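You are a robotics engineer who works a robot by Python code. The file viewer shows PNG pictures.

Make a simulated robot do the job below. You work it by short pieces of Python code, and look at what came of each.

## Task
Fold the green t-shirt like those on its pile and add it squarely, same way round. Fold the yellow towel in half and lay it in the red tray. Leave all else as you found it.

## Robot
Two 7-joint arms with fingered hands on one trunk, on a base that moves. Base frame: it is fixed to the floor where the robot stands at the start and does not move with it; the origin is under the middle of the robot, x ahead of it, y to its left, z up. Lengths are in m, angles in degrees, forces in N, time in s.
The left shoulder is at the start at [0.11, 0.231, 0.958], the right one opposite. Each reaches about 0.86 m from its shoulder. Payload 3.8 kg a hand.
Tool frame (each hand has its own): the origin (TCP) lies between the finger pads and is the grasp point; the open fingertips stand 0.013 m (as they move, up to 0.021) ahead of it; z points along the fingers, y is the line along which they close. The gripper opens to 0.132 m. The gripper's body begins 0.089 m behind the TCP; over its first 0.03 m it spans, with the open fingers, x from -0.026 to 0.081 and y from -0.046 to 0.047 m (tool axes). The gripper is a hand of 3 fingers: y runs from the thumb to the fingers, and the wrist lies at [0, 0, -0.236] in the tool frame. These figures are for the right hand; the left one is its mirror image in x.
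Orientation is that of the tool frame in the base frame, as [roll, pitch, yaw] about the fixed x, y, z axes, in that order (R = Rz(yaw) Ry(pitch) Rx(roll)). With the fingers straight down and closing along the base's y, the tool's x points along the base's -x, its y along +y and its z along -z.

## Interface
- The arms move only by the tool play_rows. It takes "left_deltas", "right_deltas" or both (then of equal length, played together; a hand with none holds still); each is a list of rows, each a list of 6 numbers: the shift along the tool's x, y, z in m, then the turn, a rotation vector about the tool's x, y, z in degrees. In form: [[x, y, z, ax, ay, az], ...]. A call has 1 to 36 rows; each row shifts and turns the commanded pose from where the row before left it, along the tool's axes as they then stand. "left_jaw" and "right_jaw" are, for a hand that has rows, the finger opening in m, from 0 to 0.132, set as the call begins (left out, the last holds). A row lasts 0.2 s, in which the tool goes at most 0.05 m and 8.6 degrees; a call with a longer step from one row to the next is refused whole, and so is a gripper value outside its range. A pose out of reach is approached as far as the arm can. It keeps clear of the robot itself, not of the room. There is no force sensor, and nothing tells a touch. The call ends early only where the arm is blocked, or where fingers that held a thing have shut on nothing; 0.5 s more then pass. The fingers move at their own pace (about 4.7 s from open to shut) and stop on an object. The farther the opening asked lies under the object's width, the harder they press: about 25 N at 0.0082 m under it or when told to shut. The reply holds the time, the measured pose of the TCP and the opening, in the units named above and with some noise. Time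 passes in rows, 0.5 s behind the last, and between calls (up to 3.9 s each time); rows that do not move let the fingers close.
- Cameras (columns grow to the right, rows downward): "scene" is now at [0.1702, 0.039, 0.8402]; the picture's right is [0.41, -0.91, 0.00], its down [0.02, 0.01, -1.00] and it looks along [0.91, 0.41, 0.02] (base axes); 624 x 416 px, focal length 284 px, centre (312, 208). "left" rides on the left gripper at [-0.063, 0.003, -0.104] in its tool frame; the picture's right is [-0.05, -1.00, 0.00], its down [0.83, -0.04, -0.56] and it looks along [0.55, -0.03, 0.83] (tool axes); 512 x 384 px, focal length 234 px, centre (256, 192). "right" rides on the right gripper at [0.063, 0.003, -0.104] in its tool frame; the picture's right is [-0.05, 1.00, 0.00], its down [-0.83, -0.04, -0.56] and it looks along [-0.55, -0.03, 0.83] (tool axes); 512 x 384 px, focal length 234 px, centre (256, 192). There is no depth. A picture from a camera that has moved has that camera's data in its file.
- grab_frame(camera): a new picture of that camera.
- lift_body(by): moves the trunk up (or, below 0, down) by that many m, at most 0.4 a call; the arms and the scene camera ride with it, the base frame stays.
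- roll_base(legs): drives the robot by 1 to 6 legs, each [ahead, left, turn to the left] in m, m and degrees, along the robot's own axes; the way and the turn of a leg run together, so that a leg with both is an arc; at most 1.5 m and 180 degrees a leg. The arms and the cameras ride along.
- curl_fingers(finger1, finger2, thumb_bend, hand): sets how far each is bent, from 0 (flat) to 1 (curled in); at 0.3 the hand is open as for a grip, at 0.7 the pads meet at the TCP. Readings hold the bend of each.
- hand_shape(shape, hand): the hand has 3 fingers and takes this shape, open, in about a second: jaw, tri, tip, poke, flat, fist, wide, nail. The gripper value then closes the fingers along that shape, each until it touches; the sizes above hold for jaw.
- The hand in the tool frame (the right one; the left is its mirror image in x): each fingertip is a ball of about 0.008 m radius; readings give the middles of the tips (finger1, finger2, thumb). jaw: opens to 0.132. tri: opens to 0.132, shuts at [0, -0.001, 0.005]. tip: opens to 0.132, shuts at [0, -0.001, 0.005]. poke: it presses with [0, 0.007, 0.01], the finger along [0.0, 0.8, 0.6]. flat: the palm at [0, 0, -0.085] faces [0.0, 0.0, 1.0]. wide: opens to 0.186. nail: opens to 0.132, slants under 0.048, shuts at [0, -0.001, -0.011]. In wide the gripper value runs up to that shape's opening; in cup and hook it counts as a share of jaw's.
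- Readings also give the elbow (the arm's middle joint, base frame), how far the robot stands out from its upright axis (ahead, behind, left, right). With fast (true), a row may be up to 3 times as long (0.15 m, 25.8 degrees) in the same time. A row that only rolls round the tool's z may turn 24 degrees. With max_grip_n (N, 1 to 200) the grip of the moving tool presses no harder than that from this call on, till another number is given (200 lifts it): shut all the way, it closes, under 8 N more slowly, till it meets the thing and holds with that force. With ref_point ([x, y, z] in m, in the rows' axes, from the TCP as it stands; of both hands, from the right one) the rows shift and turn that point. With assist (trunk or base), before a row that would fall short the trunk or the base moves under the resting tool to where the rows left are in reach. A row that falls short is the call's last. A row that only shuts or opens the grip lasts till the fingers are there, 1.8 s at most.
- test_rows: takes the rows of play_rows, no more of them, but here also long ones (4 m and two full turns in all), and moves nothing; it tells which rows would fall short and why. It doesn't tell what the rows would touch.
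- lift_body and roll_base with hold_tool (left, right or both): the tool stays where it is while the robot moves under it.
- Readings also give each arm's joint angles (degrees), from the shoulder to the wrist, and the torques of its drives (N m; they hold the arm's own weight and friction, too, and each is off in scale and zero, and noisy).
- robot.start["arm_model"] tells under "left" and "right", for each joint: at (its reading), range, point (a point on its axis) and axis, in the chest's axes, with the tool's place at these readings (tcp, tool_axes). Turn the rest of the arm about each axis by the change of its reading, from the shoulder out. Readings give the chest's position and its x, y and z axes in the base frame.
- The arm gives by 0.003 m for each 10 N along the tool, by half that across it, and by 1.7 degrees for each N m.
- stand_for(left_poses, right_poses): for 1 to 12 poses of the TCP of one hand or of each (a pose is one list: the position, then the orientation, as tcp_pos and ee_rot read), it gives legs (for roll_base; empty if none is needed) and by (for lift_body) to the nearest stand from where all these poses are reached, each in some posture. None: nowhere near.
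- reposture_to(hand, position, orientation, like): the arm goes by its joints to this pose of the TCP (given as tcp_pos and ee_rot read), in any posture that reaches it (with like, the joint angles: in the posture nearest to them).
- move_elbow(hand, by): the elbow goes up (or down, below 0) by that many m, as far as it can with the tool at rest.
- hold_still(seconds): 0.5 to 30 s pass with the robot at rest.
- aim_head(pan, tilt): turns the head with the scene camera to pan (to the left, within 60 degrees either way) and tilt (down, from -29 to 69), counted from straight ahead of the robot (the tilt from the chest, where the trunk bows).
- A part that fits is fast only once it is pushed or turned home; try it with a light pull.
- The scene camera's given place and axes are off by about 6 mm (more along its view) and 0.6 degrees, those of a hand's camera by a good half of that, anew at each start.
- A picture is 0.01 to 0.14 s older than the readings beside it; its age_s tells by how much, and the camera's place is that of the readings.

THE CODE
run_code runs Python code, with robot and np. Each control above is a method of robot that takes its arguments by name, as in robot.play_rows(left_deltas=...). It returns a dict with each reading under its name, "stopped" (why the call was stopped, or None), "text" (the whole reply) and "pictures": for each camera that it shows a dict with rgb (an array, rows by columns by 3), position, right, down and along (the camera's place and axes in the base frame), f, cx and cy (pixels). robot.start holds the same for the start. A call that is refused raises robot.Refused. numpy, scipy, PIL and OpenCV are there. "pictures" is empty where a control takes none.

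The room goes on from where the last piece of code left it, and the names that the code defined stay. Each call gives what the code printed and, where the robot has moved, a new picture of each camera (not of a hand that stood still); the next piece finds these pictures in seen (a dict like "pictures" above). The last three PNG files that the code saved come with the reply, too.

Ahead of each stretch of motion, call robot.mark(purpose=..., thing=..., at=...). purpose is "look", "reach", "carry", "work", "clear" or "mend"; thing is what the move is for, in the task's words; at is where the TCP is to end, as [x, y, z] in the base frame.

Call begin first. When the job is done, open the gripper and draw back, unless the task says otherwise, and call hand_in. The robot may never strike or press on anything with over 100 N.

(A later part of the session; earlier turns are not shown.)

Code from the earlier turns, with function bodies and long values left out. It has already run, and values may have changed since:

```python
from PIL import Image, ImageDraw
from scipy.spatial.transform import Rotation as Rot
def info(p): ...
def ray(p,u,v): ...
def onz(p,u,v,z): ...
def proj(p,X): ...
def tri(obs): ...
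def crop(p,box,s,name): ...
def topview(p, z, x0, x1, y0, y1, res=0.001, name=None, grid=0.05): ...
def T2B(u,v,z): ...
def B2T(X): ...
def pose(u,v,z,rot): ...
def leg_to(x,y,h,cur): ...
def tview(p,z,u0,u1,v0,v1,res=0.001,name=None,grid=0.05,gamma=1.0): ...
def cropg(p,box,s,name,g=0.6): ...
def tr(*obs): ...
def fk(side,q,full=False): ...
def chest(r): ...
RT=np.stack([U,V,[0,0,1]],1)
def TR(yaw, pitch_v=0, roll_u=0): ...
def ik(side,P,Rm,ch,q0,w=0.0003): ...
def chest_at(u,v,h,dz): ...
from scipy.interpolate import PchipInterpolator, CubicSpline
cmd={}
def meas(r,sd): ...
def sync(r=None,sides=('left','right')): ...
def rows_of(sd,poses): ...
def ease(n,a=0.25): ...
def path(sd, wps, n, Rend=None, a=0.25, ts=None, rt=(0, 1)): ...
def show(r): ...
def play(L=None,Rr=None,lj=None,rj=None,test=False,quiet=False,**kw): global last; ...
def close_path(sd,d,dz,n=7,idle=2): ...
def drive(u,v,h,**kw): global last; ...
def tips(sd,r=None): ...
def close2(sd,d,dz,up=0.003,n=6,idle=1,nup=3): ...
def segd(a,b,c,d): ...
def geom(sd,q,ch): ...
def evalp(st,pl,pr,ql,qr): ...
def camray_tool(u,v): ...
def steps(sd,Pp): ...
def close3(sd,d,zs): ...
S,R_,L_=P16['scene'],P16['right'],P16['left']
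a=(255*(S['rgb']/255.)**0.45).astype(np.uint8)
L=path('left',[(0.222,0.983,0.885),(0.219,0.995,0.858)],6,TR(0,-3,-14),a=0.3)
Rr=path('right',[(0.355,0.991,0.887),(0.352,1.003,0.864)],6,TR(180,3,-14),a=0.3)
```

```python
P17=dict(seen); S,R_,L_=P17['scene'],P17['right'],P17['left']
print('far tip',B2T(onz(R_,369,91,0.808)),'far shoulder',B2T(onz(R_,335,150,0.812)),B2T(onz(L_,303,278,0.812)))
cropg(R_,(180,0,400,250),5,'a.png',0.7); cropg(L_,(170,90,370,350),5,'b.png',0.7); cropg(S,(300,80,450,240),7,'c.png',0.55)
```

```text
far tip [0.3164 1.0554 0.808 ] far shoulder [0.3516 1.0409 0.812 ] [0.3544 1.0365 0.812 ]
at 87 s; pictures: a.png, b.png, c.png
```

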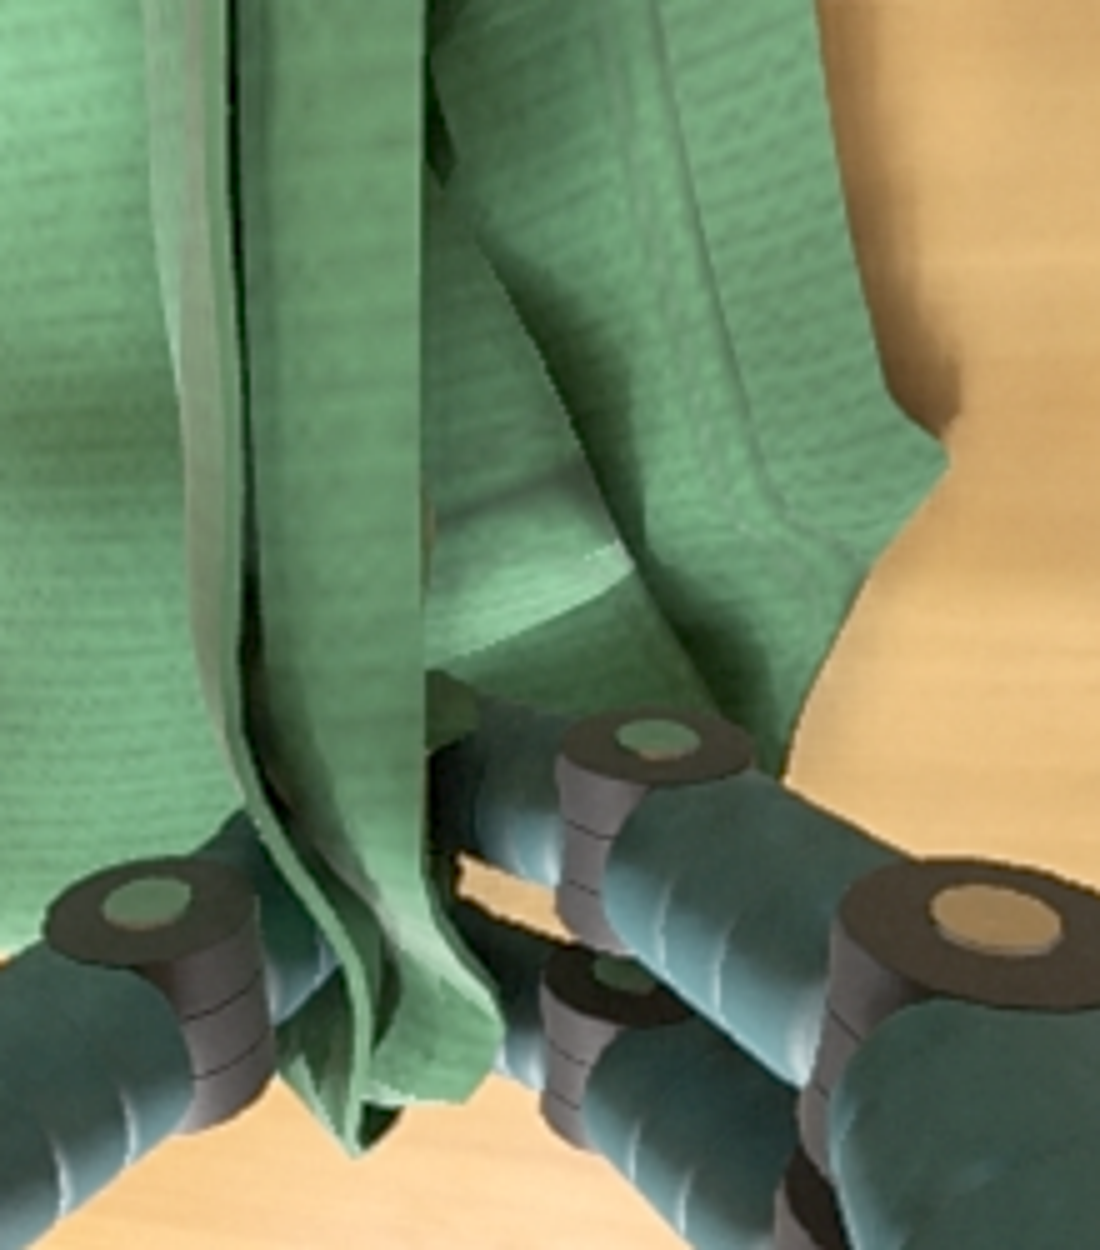

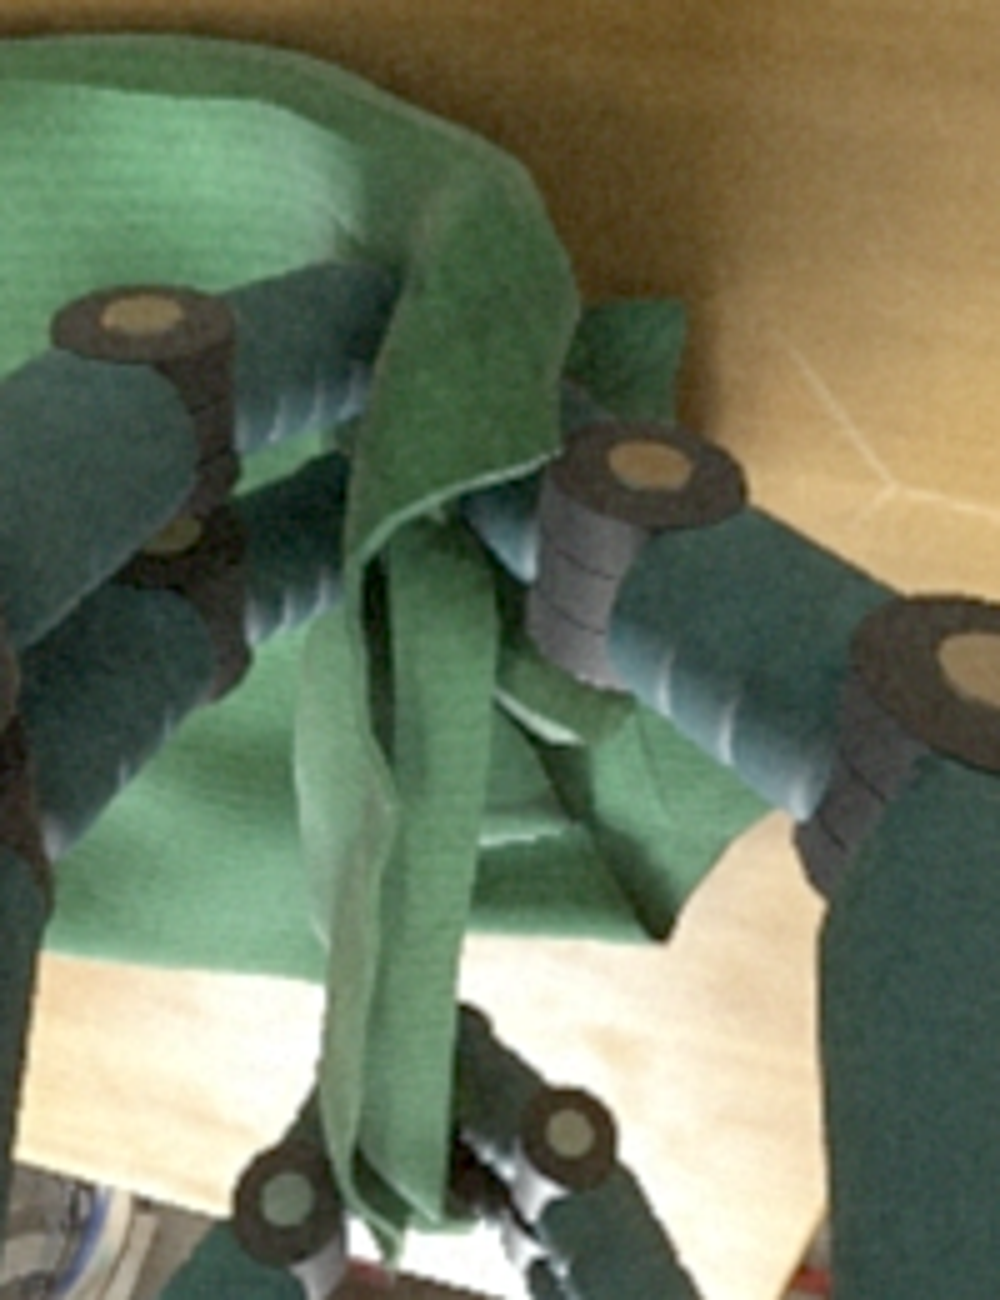

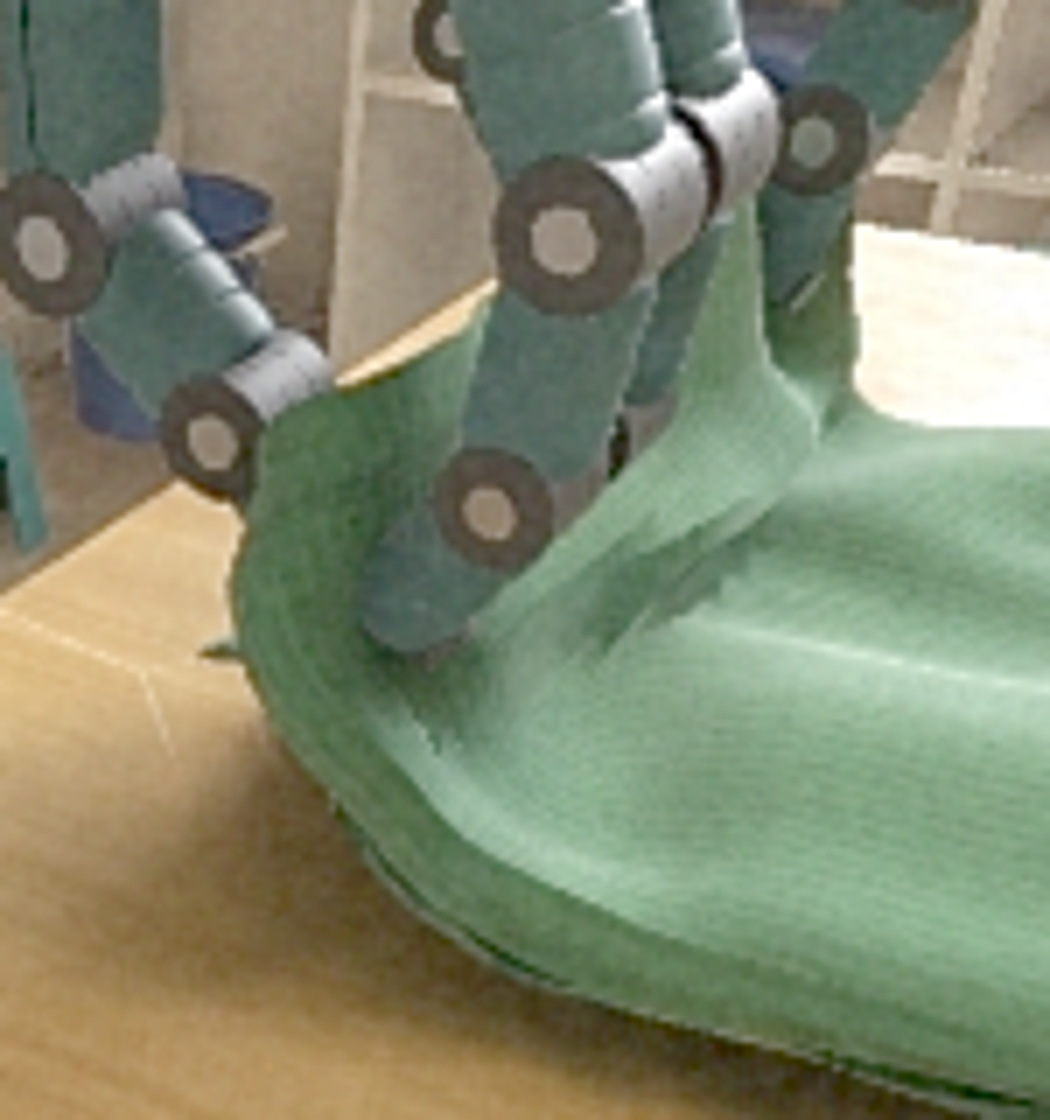

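```python
L=path('left',[(0.219,1.009,0.830)],4,TR(0,-3,-14),a=0.3)
Rr=path('right',[(0.351,1.017,0.833)],4,TR(180,3,-14),a=0.3)
r=play(L,Rr,quiet=True)
L=path('left',[(0.219,1.020,0.836),(0.220,1.036,0.838)],9,TR(0,-2,-5),a=0.1,ts=[0,.4,1])
Rr=path('right',[(0.351,1.028,0.838),(0.351,1.044,0.839)],9,TR(180,2,-5),a=0.1,ts=[0,.4,1])
r=play(L,Rr,0.05,0.05); print(tips('left'));print(tips('right'))
```

```text
t 91.1 stopped None base [0.5111, 0.8478, 24.8] chest [0.534, 0.8615, 1.1174]
left T [0.2209 1.035  0.8388] err mm [ 0.9 -1.   0.8] rot err [ 0.1 -0.1  0. ] gap 0.05 tips [[-0.0116, 0.0319, 0.0054], [0.0125, 0.0331, 0.0054], [-0.0004, -0.0342, 0.0042]] 
   q [115.8, 39.2, -94.9, 97.0, -81.0, 65.6, 135.0] tq [15.9, 4.77, 5.97, -0.29, -0.08, -0.18, 0.15]
right T [0.3506 1.0431 0.8387] err mm [-0.4 -0.9 -0.3] rot err [-0.2  0.1  0.1] gap 0.0494 tips [[0.0123, 0.0323, 0.0043], [-0.0123, 0.0332, 0.0051], [0.0001, -0.0339, 0.0038]] 
   q [104.4, 36.1, -78.9, 67.3, 92.4, -88.4, -2.3] tq [17.51, 5.17, 5.8, -0.47, 0.14, -0.12, -0.13]
[[0.2095 1.0028 0.8357]
 [0.2335 1.0016 0.8367]
 [0.2208 1.0687 0.8317]]
[[0.3379 1.0748 0.8319]
 [0.3625 1.0757 0.8302]
 [0.3505 1.009  0.838 ]]
at 91 s; pictures: scene, right, left
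```

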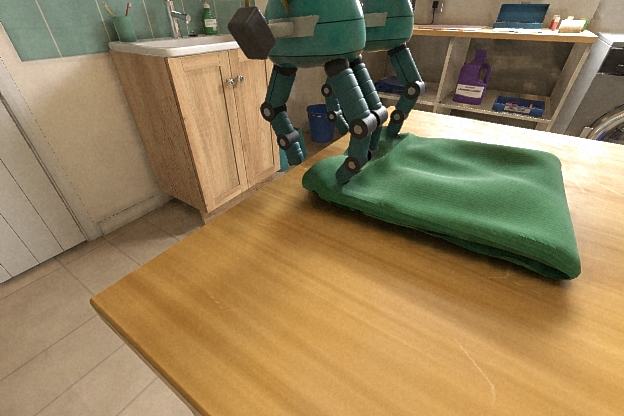

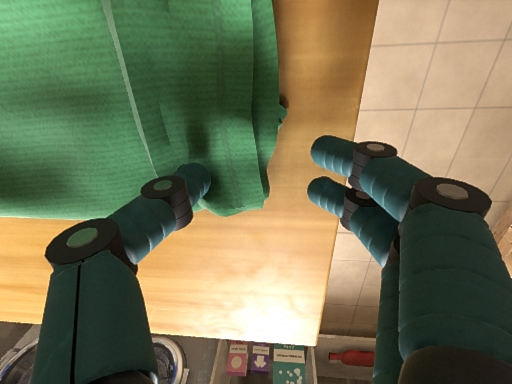

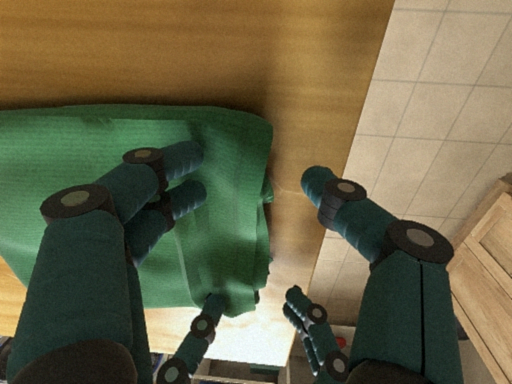

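```python
def pinch_pose(sd,u,v_in,g,lean,z_out,lat):
    # pose with the inner tip at v_in and the outer tip's centre at height z_out (outer is on the +v side)
    a=np.radians(abs(lean)); h=g/2+0.008
    v=v_in+h*np.cos(a)+0.005*np.sin(a); z=z_out+h*np.sin(a)+0.005*np.cos(a)
    return (T2B(u,v,z), TR(0 if sd=='left' else 180,lat,lean))
pl=pinch_pose('left',0.224,0.995,0.05,-11,0.8090,-2); pr=pinch_pose('right',0.349,1.003,0.05,-11,0.8092,2)
print(B2T(pl[0]),B2T(pr[0]))
L=path('left',[B2T(pl[0])],4,pl[1],a=0.4); Rr=path('right',[B2T(pr[0])],4,pr[1],a=0.4)
r=play(L,Rr); print(tips('left'));print(tips('right'))
```

```text
[0.224  1.0283 0.8202] [0.349  1.0363 0.8204]
t 92.3 stopped None base [0.5111, 0.8479, 24.8] chest [0.5332, 0.8616, 1.1177]
left T [0.2244 1.0286 0.8221] err mm [0.4 0.3 1.9] rot err [-0.  0.  0.] gap 0.0501 tips [[-0.0122, 0.0335, 0.0052], [0.0125, 0.0331, 0.0054], [-0.0004, -0.0342, 0.0042]] 
   q [111.4, 39.6, -93.2, 94.4, -78.6, 62.6, 129.7] tq [15.06, 2.53, 5.47, -0.22, 0.21, -0.51, 0.12]
right T [0.3484 1.0375 0.8234] err mm [-0.6  1.2  3. ] rot err [ 0.5 -0.1 -0.1] gap 0.0496 tips [[0.0123, 0.0323, 0.0043], [-0.0125, 0.0325, 0.0048], [0.0001, -0.0339, 0.0038]] 
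   q [104.3, 32.2, -80.8, 61.8, 92.0, -91.6, -3.7] tq [13.68, 5.07, 3.24, 0.32, 0.24, -0.41, -0.07]
[[0.2122 0.9947 0.823 ]
 [0.2369 0.9951 0.8236]
 [0.2243 1.0614 0.8114]]
[[0.3358 1.0685 0.8137]
 [0.3606 1.0686 0.8123]
 [0.3483 1.0035 0.8258]]
at 92 s; pictures: scene, right, left
```

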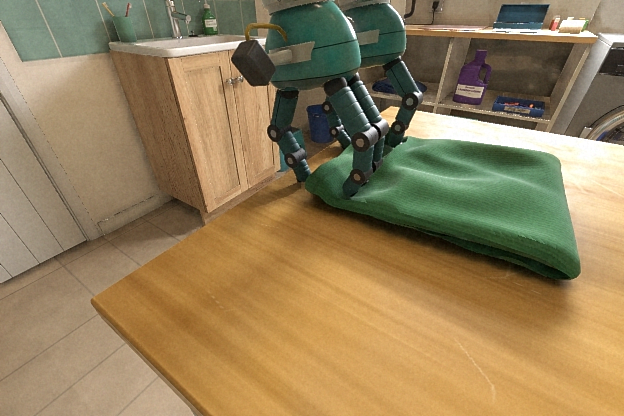

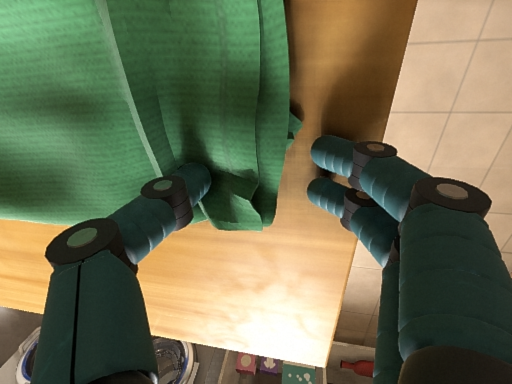

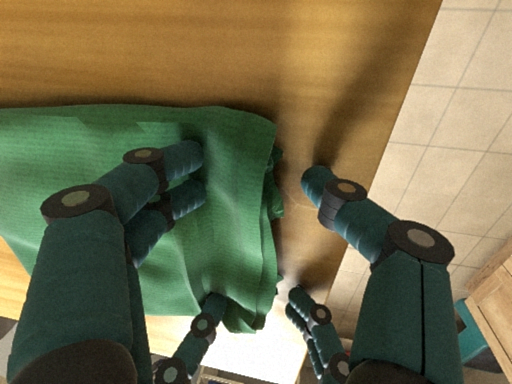

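```python
gs=[0.0444,0.0388,0.0332,0.0276,0.024,0.024]; ls=[-13,-15,-17,-19,-20,-20]
L=[pinch_pose('left',0.224,0.995,g,l,0.8088,-2) for g,l in zip(gs,ls)]
Rr=[pinch_pose('right',0.349,1.003,g,l,0.8092,2) for g,l in zip(gs,ls)]
r=play(L,Rr,0.024,0.024); print(tips('left'));print(tips('right'))
cropg(r['pictures']['right'],(180,60,400,260),5,'a.png',0.7); cropg(r['pictures']['left'],(170,90,370,350),5,'b.png',0.7)
```

```text
t 98.0 stopped None base [0.5111, 0.8478, 24.8] chest [0.5337, 0.8617, 1.1174]
left T [0.2245 1.0147 0.821 ] err mm [ 0.5 -0.8  0.7] rot err [-0.1 -0.1  0. ] gap 0.0151 tips [[-0.0122, 0.0135, 0.0036], [0.0116, 0.0149, 0.0036], [-0.0006, -0.0147, 0.0028]] 
   q [106.7, 41.4, -89.3, 93.2, -73.3, 59.9, 123.2] tq [16.52, 4.22, 6.27, 0.22, 0.21, -0.2, 0.1]
right T [0.3482 1.0237 0.8205] err mm [-0.8  0.2 -0.2] rot err [-0.   0.  -0.2] gap 0.0151 tips [[0.012, 0.0134, 0.0038], [-0.0123, 0.0132, 0.0044], [-0.0005, -0.0142, 0.0026]] 
   q [105.5, 26.1, -83.5, 52.0, 92.5, -99.3, -7.5] tq [17.05, 6.18, 4.4, -0.38, 0.07, -0.28, -0.08]
[[0.2122 1.0008 0.8218]
 [0.236  0.9995 0.8232]
 [0.2241 1.0276 0.8133]]
[[0.336  1.035  0.8128]
 [0.3603 1.0345 0.8114]
 [0.3488 1.0094 0.8229]]
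Traceback (most recent call last):
  File "code65", line 5, in <module>
    cropg(r['pictures']['right'],(180,60,400,260),5,'a.png',0.7); cropg(r['pictures']['left'],(170,90,370,350),5,'b.png',0.7)
          ~~~~~~~~~~~~~^^^^^^^^^
KeyError: 'right'
at 98 s; pictures: scene, right, left
```

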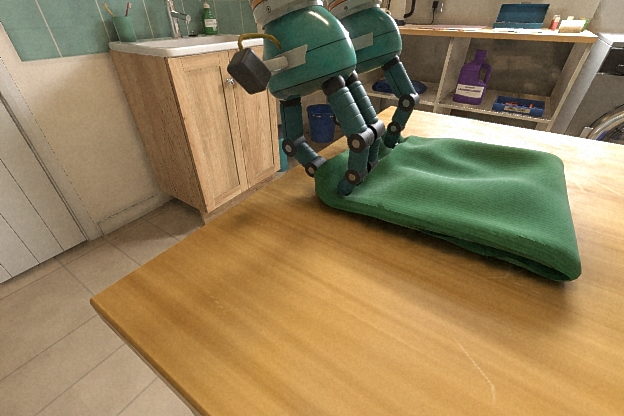

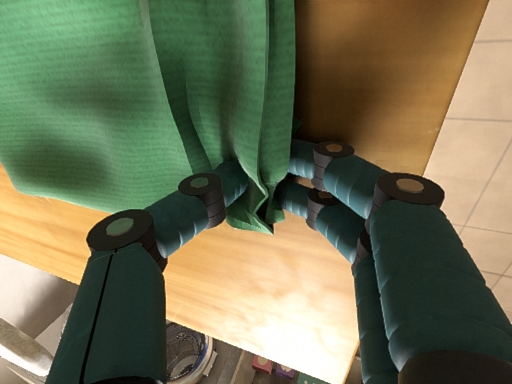

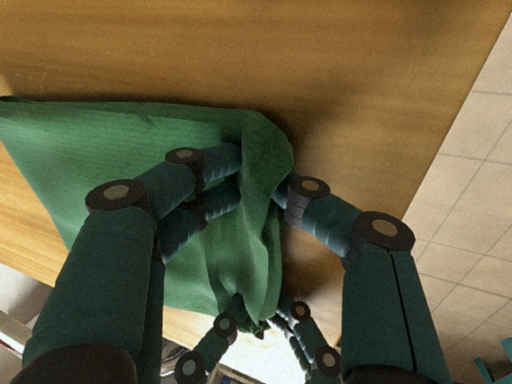

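```python
cropg(seen['right'],(200,80,380,260),6,'a.png',0.55); cropg(seen['left'],(200,100,370,350),5,'b.png',0.55); cropg(seen['scene'],(280,120,400,230),9,'c.png',0.55)
```

```text
at 98 s; pictures: a.png, b.png, c.png
```

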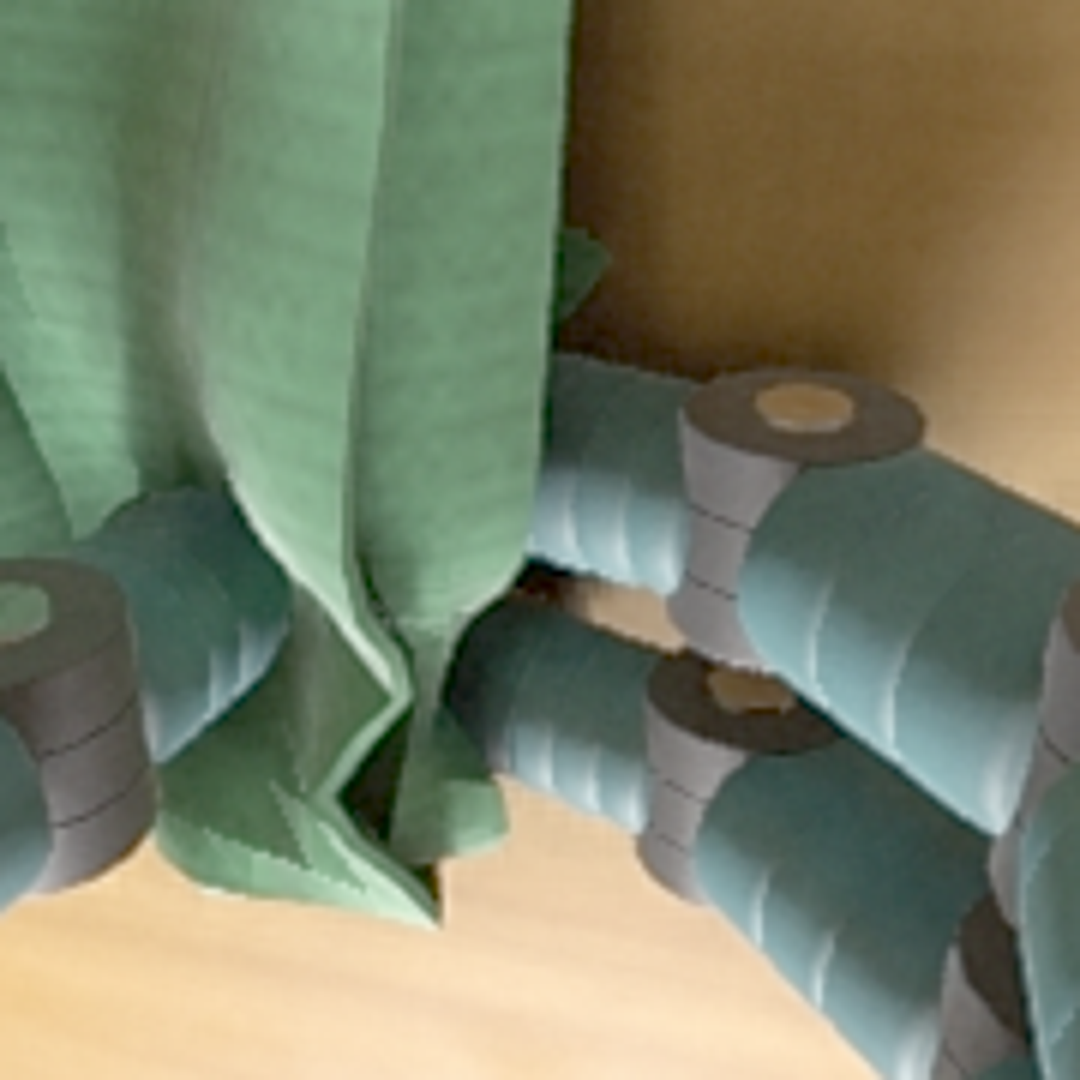

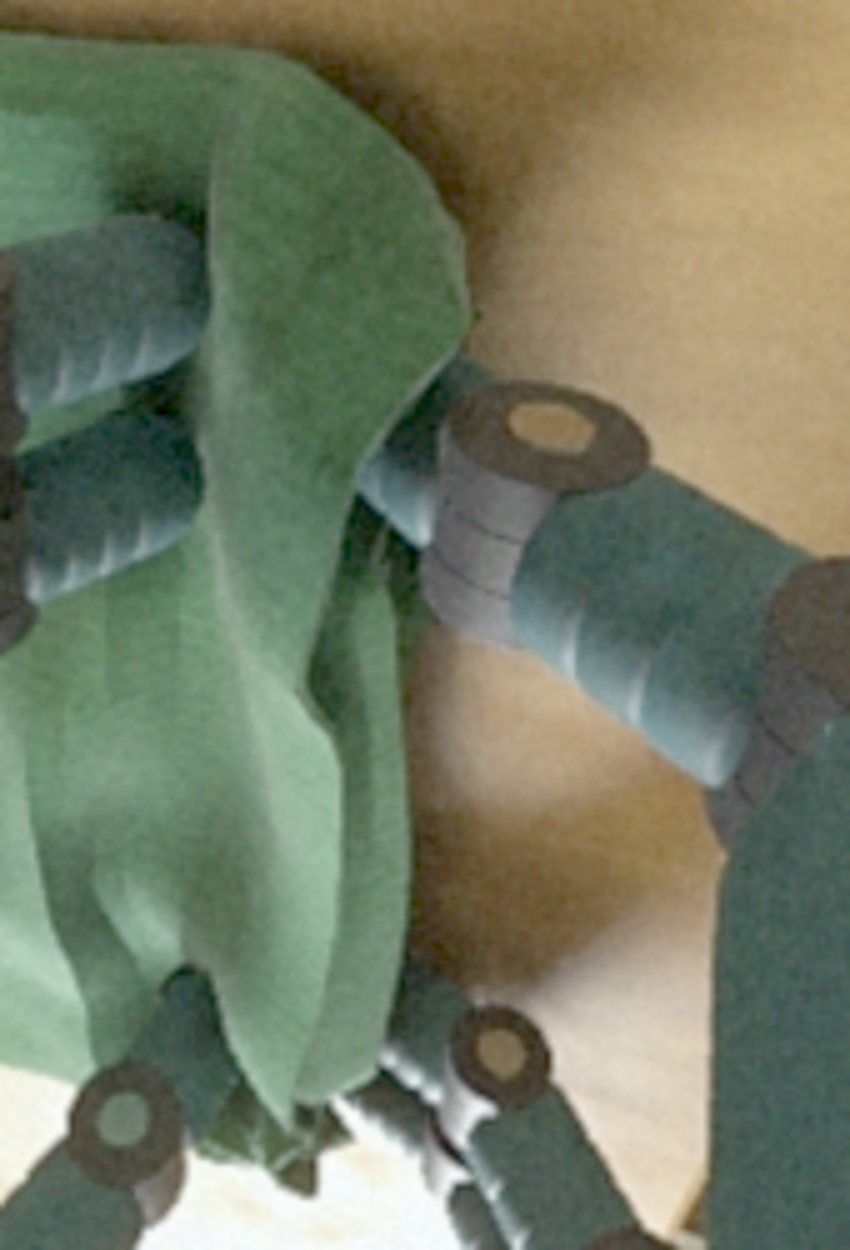

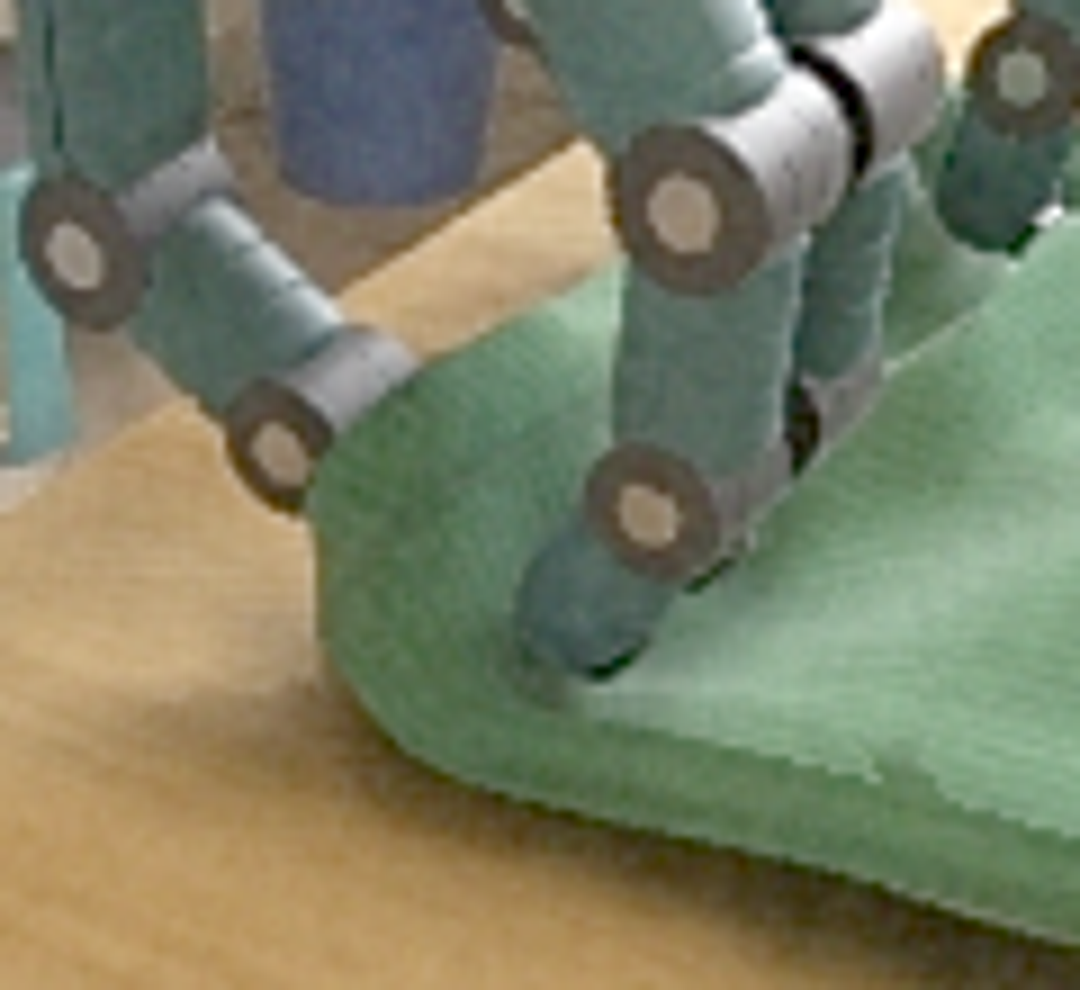

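```python
def rel(sd,ds):
    p0=B2T(cmd[sd][0]); return [(T2B(*(p0+np.array(d))),cmd[sd][1]) for d in ds]
ds=[(0,-0.003,-0.0015),(0,-0.006,-0.0025),(0,-0.008,-0.003),(0,-0.008,-0.003),(0,-0.008,-0.001),(0,-0.008,0.002),(0,-0.008,0.005),(0,-0.008,0.005)]
r=play(rel('left',ds),rel('right',ds),0.0,0.0); print(tips('left'));print(tips('right'))
robot.mark(purpose="carry", thing="folded green t-shirt, to its pile", at=list(T2B(0.07,0.34,0.87)))
L=path('left',[(0.224,1.000,0.85),(0.224,0.982,0.882)],6,TR(0,-2,-12),a=0.3)
Rr=path('right',[(0.350,1.008,0.85),(0.351,0.990,0.882)],6,TR(180,2,-12),a=0.3)
r=play(L,Rr)
```

```text
t 100.1 stopped None base [0.5111, 0.8478, 24.8] chest [0.5338, 0.8618, 1.1174]
left T [0.2237 1.0073 0.8253] err mm [-0.3 -0.2 -0. ] rot err [-0.1 -0.1  0. ] gap 0.0109 tips [[-0.0119, 0.0108, 0.0042], [0.0126, 0.0112, 0.0042], [0.0003, -0.0094, 0.0013]] 
   q [107.4, 41.0, -89.2, 93.9, -73.4, 60.0, 124.6] tq [16.94, 3.69, 6.7, -0.05, 0.27, -0.07, 0.11]
right T [0.3477 1.015  0.8252] err mm [-1.3 -0.5 -0.5] rot err [-0.   0.  -0.2] gap 0.0115 tips [[0.0119, 0.0087, 0.0029], [-0.0127, 0.0077, 0.0032], [-0.0002, -0.0079, 0.0005]] 
   q [105.3, 28.5, -83.0, 56.0, 92.6, -99.7, -5.8] tq [17.28, 5.39, 4.61, -1.0, 0.09, -0.36, -0.1]
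[[0.2118 0.9957 0.8246]
 [0.2363 0.9953 0.8257]
 [0.2242 1.0157 0.8209]]
[[0.3357 1.0222 0.8199]
 [0.3602 1.0211 0.8191]
 [0.348  1.0074 0.8274]]
t 101.8 stopped None base [0.5111, 0.8478, 24.8] chest [0.5335, 0.8613, 1.1184]
left T [0.2243 0.982  0.882 ] err mm [0.3 0.  0. ] rot err [-0.1 -0.3 -0.2] gap 0.0108 tips [[-0.0119, 0.0108, 0.0042], [0.0118, 0.0104, 0.0037], [0.0003, -0.0094, 0.0013]] 
   q [118.1, 37.8, -90.6, 97.3, -73.7, 64.8, 135.2] tq [16.21, 4.22, 6.52, -0.98, 0.22, -0.03, 0.02]
right T [0.3504 0.9895 0.882 ] err mm [-0.6 -0.5 -0. ] rot err [-0.1  0.1 -0.2] gap 0.0094 tips [[0.0119, 0.0087, 0.0029], [-0.0127, 0.0077, 0.0032], [0.0004, -0.0069, 0.001]] 
   q [106.9, 42.7, -78.8, 75.5, 95.6, -97.2, 0.4] tq [16.76, 5.0, 5.93, -0.73, 0.13, -0.3, -0.13]
at 102 s; pictures: scene, right, left
```

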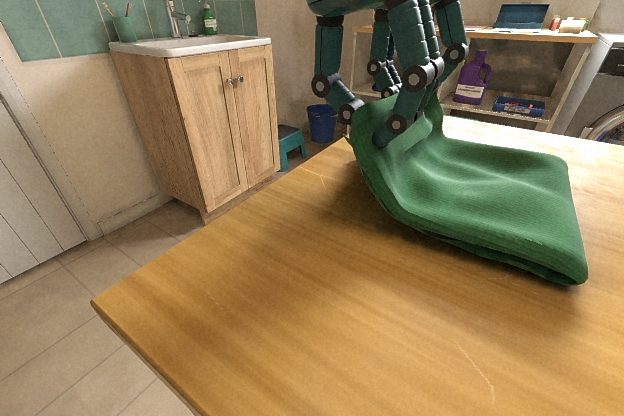

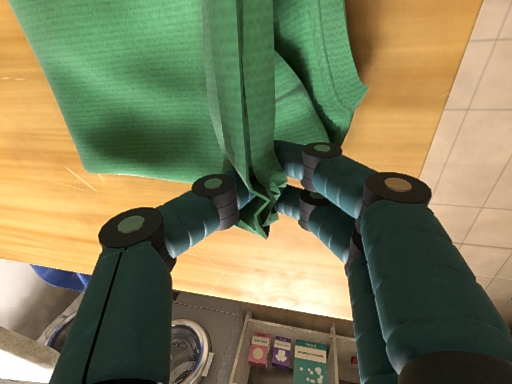

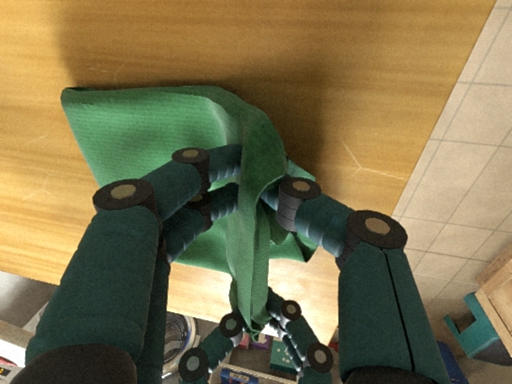

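```python
robot.mark(purpose="mend", thing="folded green t-shirt, set back to regrip", at=list(T2B(0.35,1.0,0.835)))
L=path('left',[(0.223,0.998,0.852),(0.222,1.006,0.828)],6,TR(0,-2,-12),a=0.3)
Rr=path('right',[(0.350,0.996,0.856),(0.349,0.998,0.833)],6,TR(180,2,-12),a=0.3)
r=play(L,Rr,quiet=True)
L=path('left',[(0.222,1.012,0.833),(0.222,1.022,0.835)],8,TR(0,-2,-3),a=0.1,ts=[0,.4,1])
Rr=path('right',[(0.349,1.006,0.836),(0.349,1.020,0.837)],8,TR(180,2,-3),a=0.1,ts=[0,.4,1])
r=play(L,Rr,0.05,0.05); print(tips('left'));print(tips('right'))
```

```text
t 105.4 stopped None base [0.5111, 0.8478, 24.8] chest [0.5335, 0.8611, 1.1184]
left T [0.2219 1.022  0.8349] err mm [-0.1 -0.  -0.1] rot err [-0.1  0.1 -0.2] gap 0.0503 tips [[-0.0125, 0.0334, 0.0052], [0.0127, 0.0329, 0.0051], [0.0005, -0.0346, 0.0036]] 
   q [117.1, 36.2, -96.6, 96.7, -81.7, 65.4, 137.7] tq [16.27, 5.08, 6.42, -0.71, 0.07, -0.03, 0.04]
right T [0.3489 1.0193 0.8365] err mm [-0.1 -0.7 -0.5] rot err [ 0.1 -0.1  0.1] gap 0.0504 tips [[0.0121, 0.0336, 0.0049], [-0.0115, 0.0333, 0.0055], [0.0, -0.0334, 0.0041]] 
   q [101.3, 42.2, -76.8, 77.0, 90.4, -86.5, 1.0] tq [15.86, 5.17, 6.01, -0.23, 0.08, 0.0, -0.1]
[[0.2094 0.9884 0.8311]
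 [0.2346 0.9888 0.832 ]
 [0.2227 1.0563 0.8295]]
[[0.3365 1.0526 0.8303]
 [0.3601 1.0523 0.8289]
 [0.3489 0.9858 0.8341]]
at 105 s; pictures: scene, right, left
```

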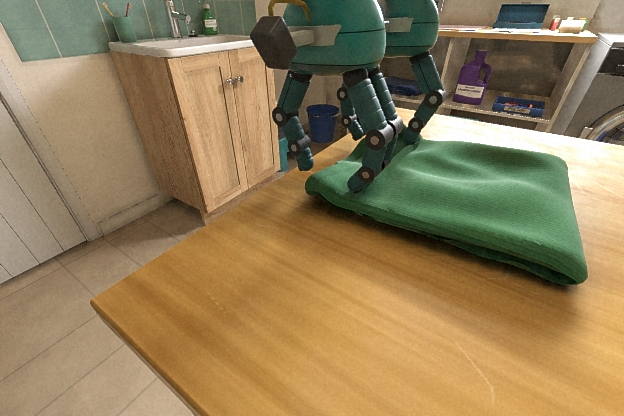

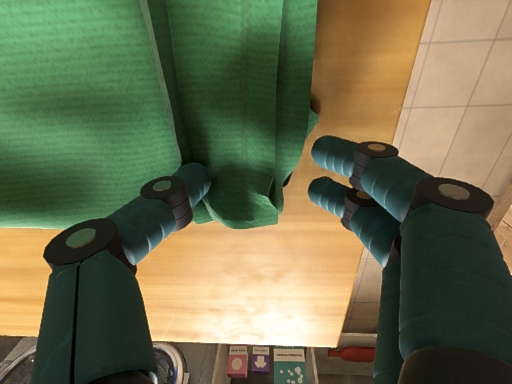

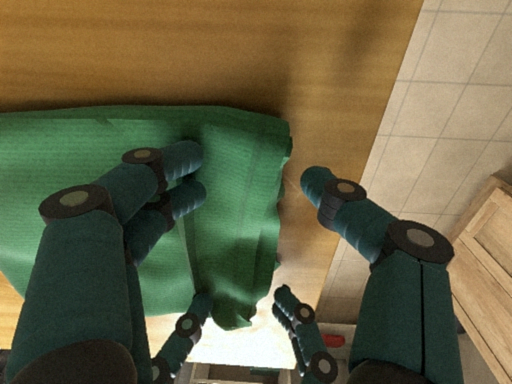

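```python
P18=dict(seen); S,R_,L_=P18['scene'],P18['right'],P18['left']
print('hemL',B2T(onz(L_,290,130,0.822)),'hemR',B2T(onz(R_,300,160,0.822)),'tip',B2T(onz(R_,319,118,0.807)),'sh',B2T(onz(R_,285,185,0.81)),'fold',B2T(onz(S,588,280,0.812)))
L=path('left',[(0.222,1.021,0.826),(0.222,0.997,0.826)],7,TR(0,-1,0),a=0.2,ts=[0,.3,1],rt=(0,0.3))
Rr=path('right',[(0.349,1.019,0.826),(0.349,0.997,0.826)],7,TR(180,1,0),a=0.2,ts=[0,.3,1],rt=(0,0.3))
r=play(L,Rr); print(tips('left'));print(tips('right'))
```

```text
hemL [0.1966 1.0372 0.822 ] hemR [0.3435 1.0409 0.822 ] tip [0.3251 1.052  0.807 ] sh [0.3662 1.0337 0.81  ] fold [0.2134 0.8091 0.812 ]
t 107.3 stopped None base [0.5111, 0.8479, 24.8] chest [0.5339, 0.8615, 1.1175]
left T [0.222  0.9965 0.8268] err mm [ 0.  -0.5  0.8] rot err [-0.2 -0.   0.2] gap 0.0503 tips [[-0.0125, 0.0334, 0.0052], [0.0127, 0.0329, 0.0051], [0.0005, -0.0346, 0.0036]] 
   q [118.5, 30.8, -97.3, 95.4, -82.9, 67.1, 142.8] tq [16.2, 4.0, 6.16, -0.45, 0.02, -0.06, 0.08]
right T [0.3479 0.9961 0.8263] err mm [-1.1 -0.9  0.3] rot err [-0.4  0.1  0.1] gap 0.0496 tips [[0.0121, 0.0336, 0.0049], [-0.0115, 0.0333, 0.0055], [0.0, -0.0334, 0.0041]] 
   q [99.5, 48.1, -77.6, 85.7, 89.2, -82.2, 3.7] tq [14.83, 5.72, 5.76, -0.35, 0.12, -0.15, -0.12]
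[[0.2097 0.9631 0.8215]
 [0.2349 0.9637 0.822 ]
 [0.2224 1.0311 0.8231]]
[[0.3357 1.0297 0.8214]
 [0.3593 1.0294 0.8203]
 [0.3479 0.9627 0.8224]]
at 107 s; pictures: scene, right, left
```

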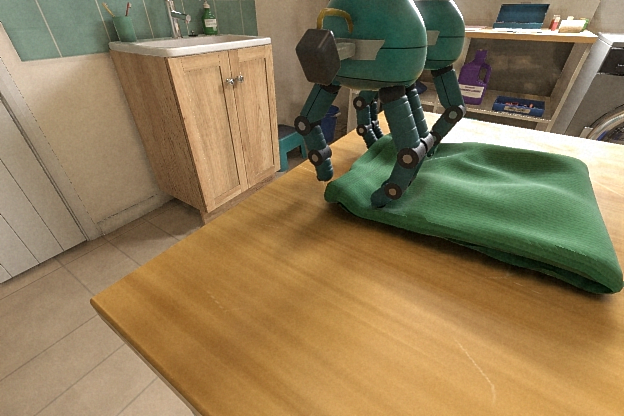

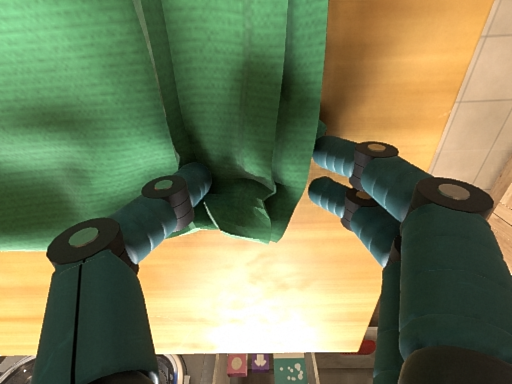

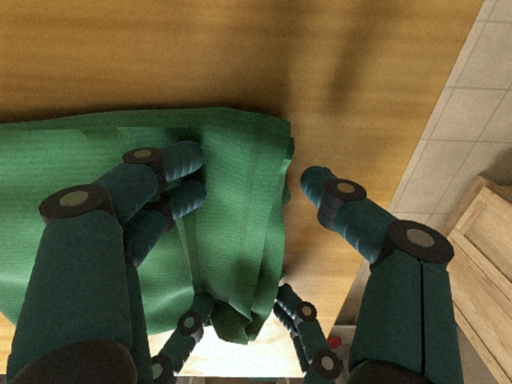

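```python
robot.mark(purpose="mend", thing="folded green t-shirt, regrip all layers", at=list(T2B(0.349,0.985,0.82)))
pl=pinch_pose('left',0.222,0.9635,0.06,-4.5,0.8092,-1); pr=pinch_pose('right',0.348,0.9630,0.062,-4.5,0.8096,1)
a,b=B2T(pl[0]),B2T(pr[0]); print(a,b)
L=path('left',[(a[0],a[1],0.826),a],6,pl[1],a=0.2,ts=[0,.45,1],rt=(0.4,1)); Rr=path('right',[(b[0],b[1],0.826),b],6,pr[1],a=0.2,ts=[0,.45,1],rt=(0.4,1))
r=play(L,Rr,0.06,0.062); print(tips('left'));print(tips('right'))
```

```text
[0.222  1.0018 0.8172] [0.348  1.0023 0.8176]
t 109.0 stopped None base [0.5111, 0.8478, 24.8] chest [0.5334, 0.8612, 1.1177]
left T [0.2223 1.0004 0.8193] err mm [ 0.3 -1.3  2.1] rot err [-0.3 -0.1  0.1] gap 0.0596 tips [[-0.0118, 0.0391, 0.0057], [0.0111, 0.0368, 0.0053], [0.0, -0.039, 0.0042]] 
   q [115.6, 33.3, -96.2, 95.1, -81.7, 64.5, 138.9] tq [14.36, 4.49, 4.96, 0.1, -0.07, 0.11, 0.0]
right T [0.3468 1.0023 0.8204] err mm [-1.2  0.   2.8] rot err [-0.1 -0.   0. ] gap 0.0624 tips [[0.0121, 0.0393, 0.0047], [-0.0121, 0.0378, 0.0047], [0.0004, -0.0415, 0.0046]] 
   q [100.6, 43.7, -78.9, 80.2, 89.6, -85.6, 2.7] tq [13.41, 4.98, 4.46, 0.25, 0.19, 0.28, -0.07]
[[0.2106 0.961  0.8167]
 [0.2335 0.9633 0.8173]
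 [0.2223 1.0389 0.8119]]
[[0.3345 1.0411 0.8128]
 [0.3587 1.0396 0.8125]
 [0.3464 0.9606 0.8192]]
at 109 s; pictures: scene, right, left
```

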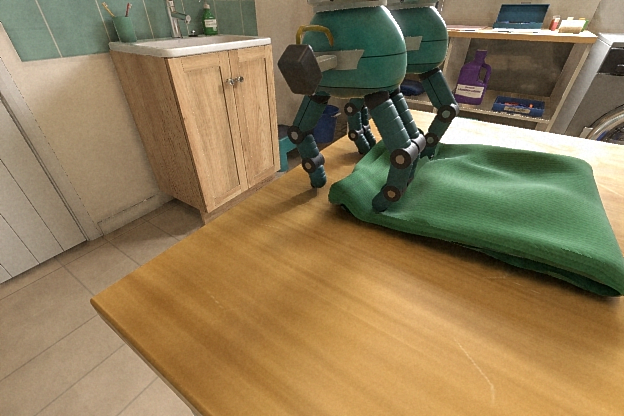

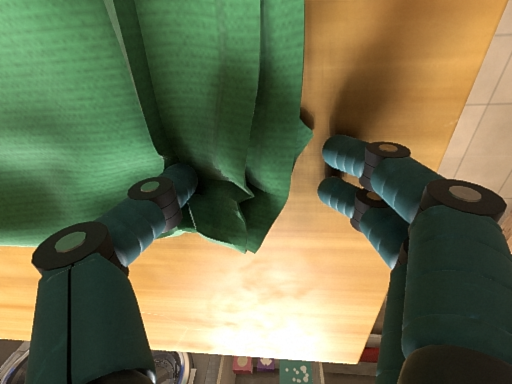

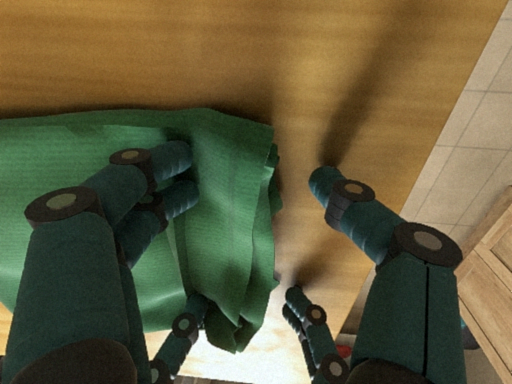

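```python
gs=[0.056,0.050,0.045,0.039,0.034,0.028,0.022,0.017,0.012,0.010,0.010]
L=[pinch_pose('left',0.222,0.9625,g,-np.degrees(np.arcsin(0.0072/(g+0.016))),0.8088-0.001*i/10,-1) for i,g in enumerate(gs)]
Rr=[pinch_pose('right',0.348,0.9620,g+0.001,-np.degrees(np.arcsin(0.0085/(g+0.017))),0.8094-0.001*i/10,1) for i,g in enumerate(gs)]
r=play(L,Rr,0.0,0.0); print(tips('left'));print(tips('right'))
```

```text
t 112.0 stopped None base [0.5111, 0.8478, 24.8] chest [0.5333, 0.8619, 1.1176]
left T [0.2226 0.9754 0.8201] err mm [ 0.6 -0.9  3.9] rot err [-0.3 -0.2  0. ] gap 0.0048 tips [[-0.0122, 0.0119, 0.0071], [0.0125, 0.0137, 0.0055], [-0.0001, -0.0135, 0.0048]] 
   q [110.2, 35.7, -91.4, 94.5, -76.6, 60.1, 132.4] tq [13.61, 3.64, 4.17, -0.1, -0.09, 0.25, 0.04]
right T [0.3467 0.9774 0.82  ] err mm [-1.3  1.1  2.6] rot err [ 0.1 -0.2  0.1] gap 0.0042 tips [[0.012, 0.0114, 0.0059], [-0.0121, 0.0129, 0.0054], [0.0004, -0.0134, 0.0053]] 
   q [102.9, 37.9, -82.6, 71.9, 91.5, -96.8, 0.5] tq [13.44, 5.52, 3.58, -0.57, -0.16, -0.32, -0.11]
[[0.2105 0.962  0.8164]
 [0.2352 0.9607 0.819 ]
 [0.2227 0.987  0.8117]]
[[0.3346 0.9864 0.811 ]
 [0.3587 0.988  0.8107]
 [0.3463 0.9631 0.8192]]
at 112 s; pictures: scene, right, left
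```

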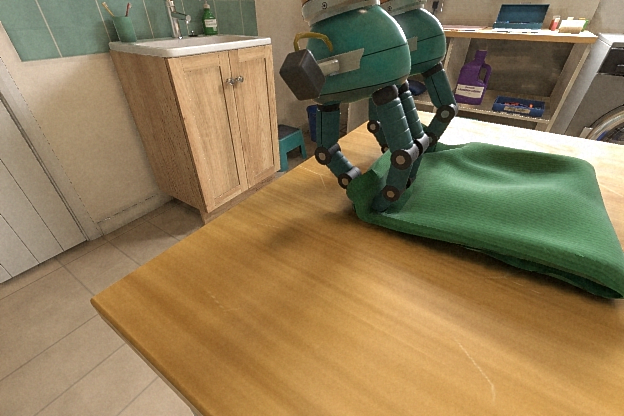

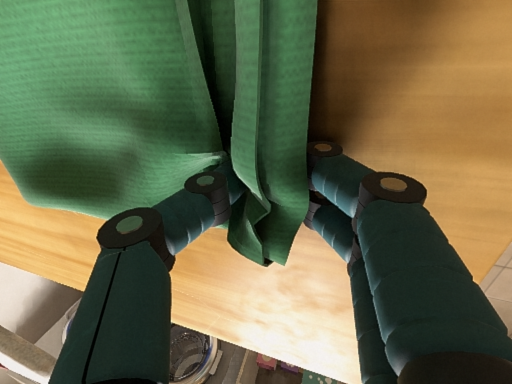

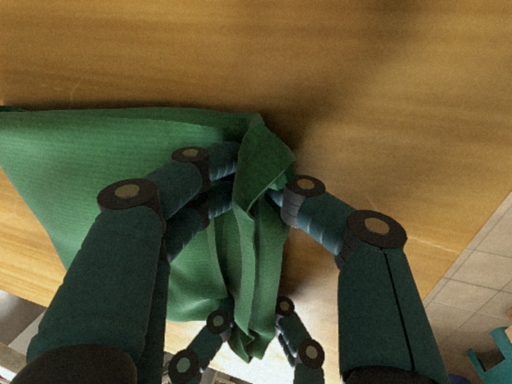

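```python
robot.mark(purpose="carry", thing="folded green t-shirt, to its pile", at=list(T2B(0.08,0.34,0.87)))
ds=[(0,0,0.003),(0,0,0.006),(0,0,0.008)]
L=rel('left',ds); Rr=rel('right',ds); c0=dict(cmd); cmd['left'],cmd['right']=L[-1],Rr[-1]
L+=path('left',[(0.222,0.968,0.85),(0.222,0.948,0.885)],6,TR(0,-2,-10),a=0.3)
Rr+=path('right',[(0.349,0.968,0.85),(0.350,0.948,0.885)],6,TR(180,2,-10),a=0.3)
cmd.update(c0)
r=play(L,Rr)
```

```text
t 114.4 stopped None base [0.5111, 0.8479, 24.8] chest [0.5336, 0.8614, 1.1186]
left T [0.2227 0.9471 0.8852] err mm [ 0.7 -0.9  0.2] rot err [-0.3 -0.   0. ] gap 0.0049 tips [[-0.0106, 0.0099, 0.0051], [0.0119, 0.0092, 0.0049], [-0.0004, -0.0098, 0.0035]] 
   q [120.4, 32.9, -90.5, 97.4, -74.9, 65.5, 141.4] tq [15.99, 4.2, 6.47, -0.78, 0.26, 0.06, 0.06]
right T [0.3486 0.9474 0.8842] err mm [-1.4 -0.6 -0.8] rot err [-0.2 -0.1  0. ] gap 0.0 tips [[0.0124, 0.0047, 0.0048], [-0.0124, 0.0067, 0.0062], [0.0004, -0.0134, 0.0053]] 
   q [105.0, 51.8, -77.9, 88.0, 95.9, -95.0, 3.5] tq [15.69, 5.87, 6.08, -0.8, 0.02, -0.36, -0.09]
at 114 s; pictures: scene, right, left
```

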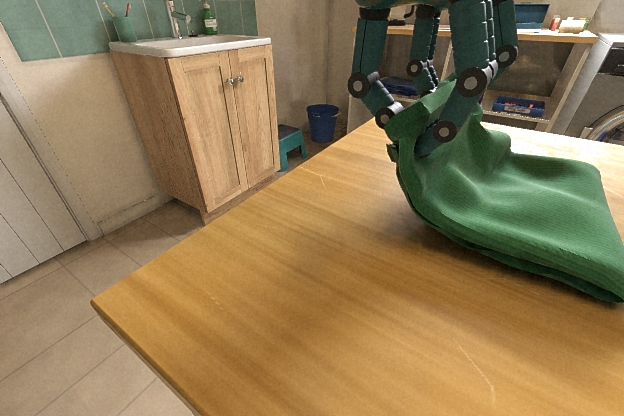

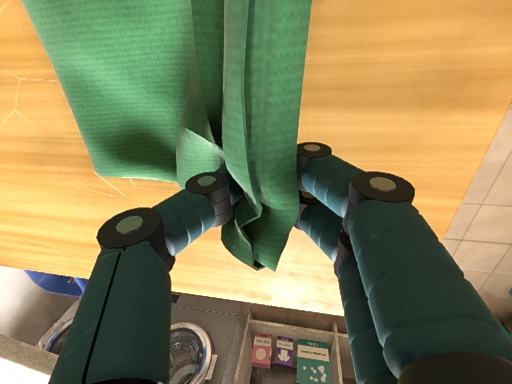

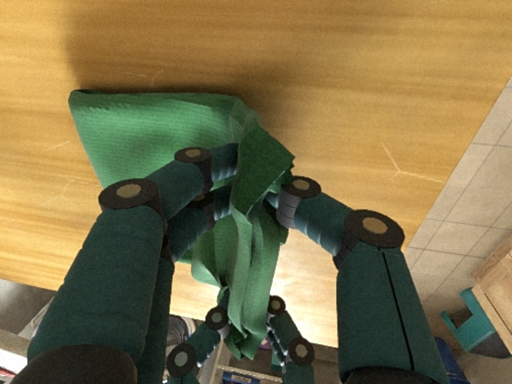

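```python
def pair(c,psi,roll,d=0.128,lat=2):
    Z=Rot.from_euler('z',psi,degrees=True).as_matrix(); out=[]
    for sgn,yaw in((-1,0),(1,180)):
        p=np.array(c)+Z@np.array([sgn*d/2,0,0]); out.append((T2B(*p),RT@Z@RT.T@TR(yaw,sgn*lat,roll)))
    return out
def pairpath(keys,n,ts=None,a=0.2):
    K=np.array(keys,float); ts=np.linspace(0,1,len(K)) if ts is None else ts
    Q=PchipInterpolator(ts,K)(ease(n,a)); PP=[pair(q[:3],q[3],q[4],*q[5:]) for q in Q]
    return [p[0] for p in PP],[p[1] for p in PP]
keys=[(0.286,0.948,0.885,0,-10),(0.288,0.925,0.96,0,-4),(0.292,0.925,1.03,-4,0),(0.30,0.94,1.075,-28,0),(0.31,0.96,1.08,-55.4,0)]
L,Rr=pairpath(keys,20,ts=[0,.22,.44,.72,1],a=0.15)
print(steps('left',L),steps('right',Rr))
t=play(L,Rr,test=True)
if 'every row' in t['text']: r=play(L,Rr)
```

```text
(np.float64(0.0211), np.float64(6.12)) (np.float64(0.0211), np.float64(6.12))
every row is in reach
left fingertips at the last pose, as now bent (base frame): [[0.967, 1.009, 1.075], [0.978, 0.988, 1.076], [0.99, 1.007, 1.077]]
right fingertips at the last pose, as now bent (base frame): [[1.034, 0.9, 1.075], [1.045, 0.879, 1.073], [1.022, 0.882, 1.075]]
t 122.9 stopped None base [0.5111, 0.8478, 24.8] chest [0.534, 0.8616, 1.1174]
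left T [0.2734 1.0117 1.0801] err mm [-0.3 -1.   0.1] rot err [ 0.  -0.2  0.1] gap 0.0046 tips [[-0.0106, 0.0099, 0.0051], [0.0123, 0.0081, 0.0036], [-0.0004, -0.0098, 0.0035]] 
   q [132.4, 31.3, -76.2, 71.4, -68.6, 96.9, 71.2] tq [16.6, 5.99, 5.86, -1.38, -0.18, 0.03, 0.11]
right T [0.3461 0.908  1.0796] err mm [-0.3  0.7 -0.4] rot err [0.1 0.2 0.2] gap 0.0 tips [[0.0124, 0.0047, 0.0048], [-0.0124, 0.0067, 0.0062], [0.0, -0.0123, 0.0036]] 
   q [121.0, 68.7, -70.3, 95.6, 111.0, -101.8, 57.3] tq [12.9, 3.55, 5.95, -1.93, 0.05, -0.12, -0.11]
at 123 s; pictures: scene, right, left
```

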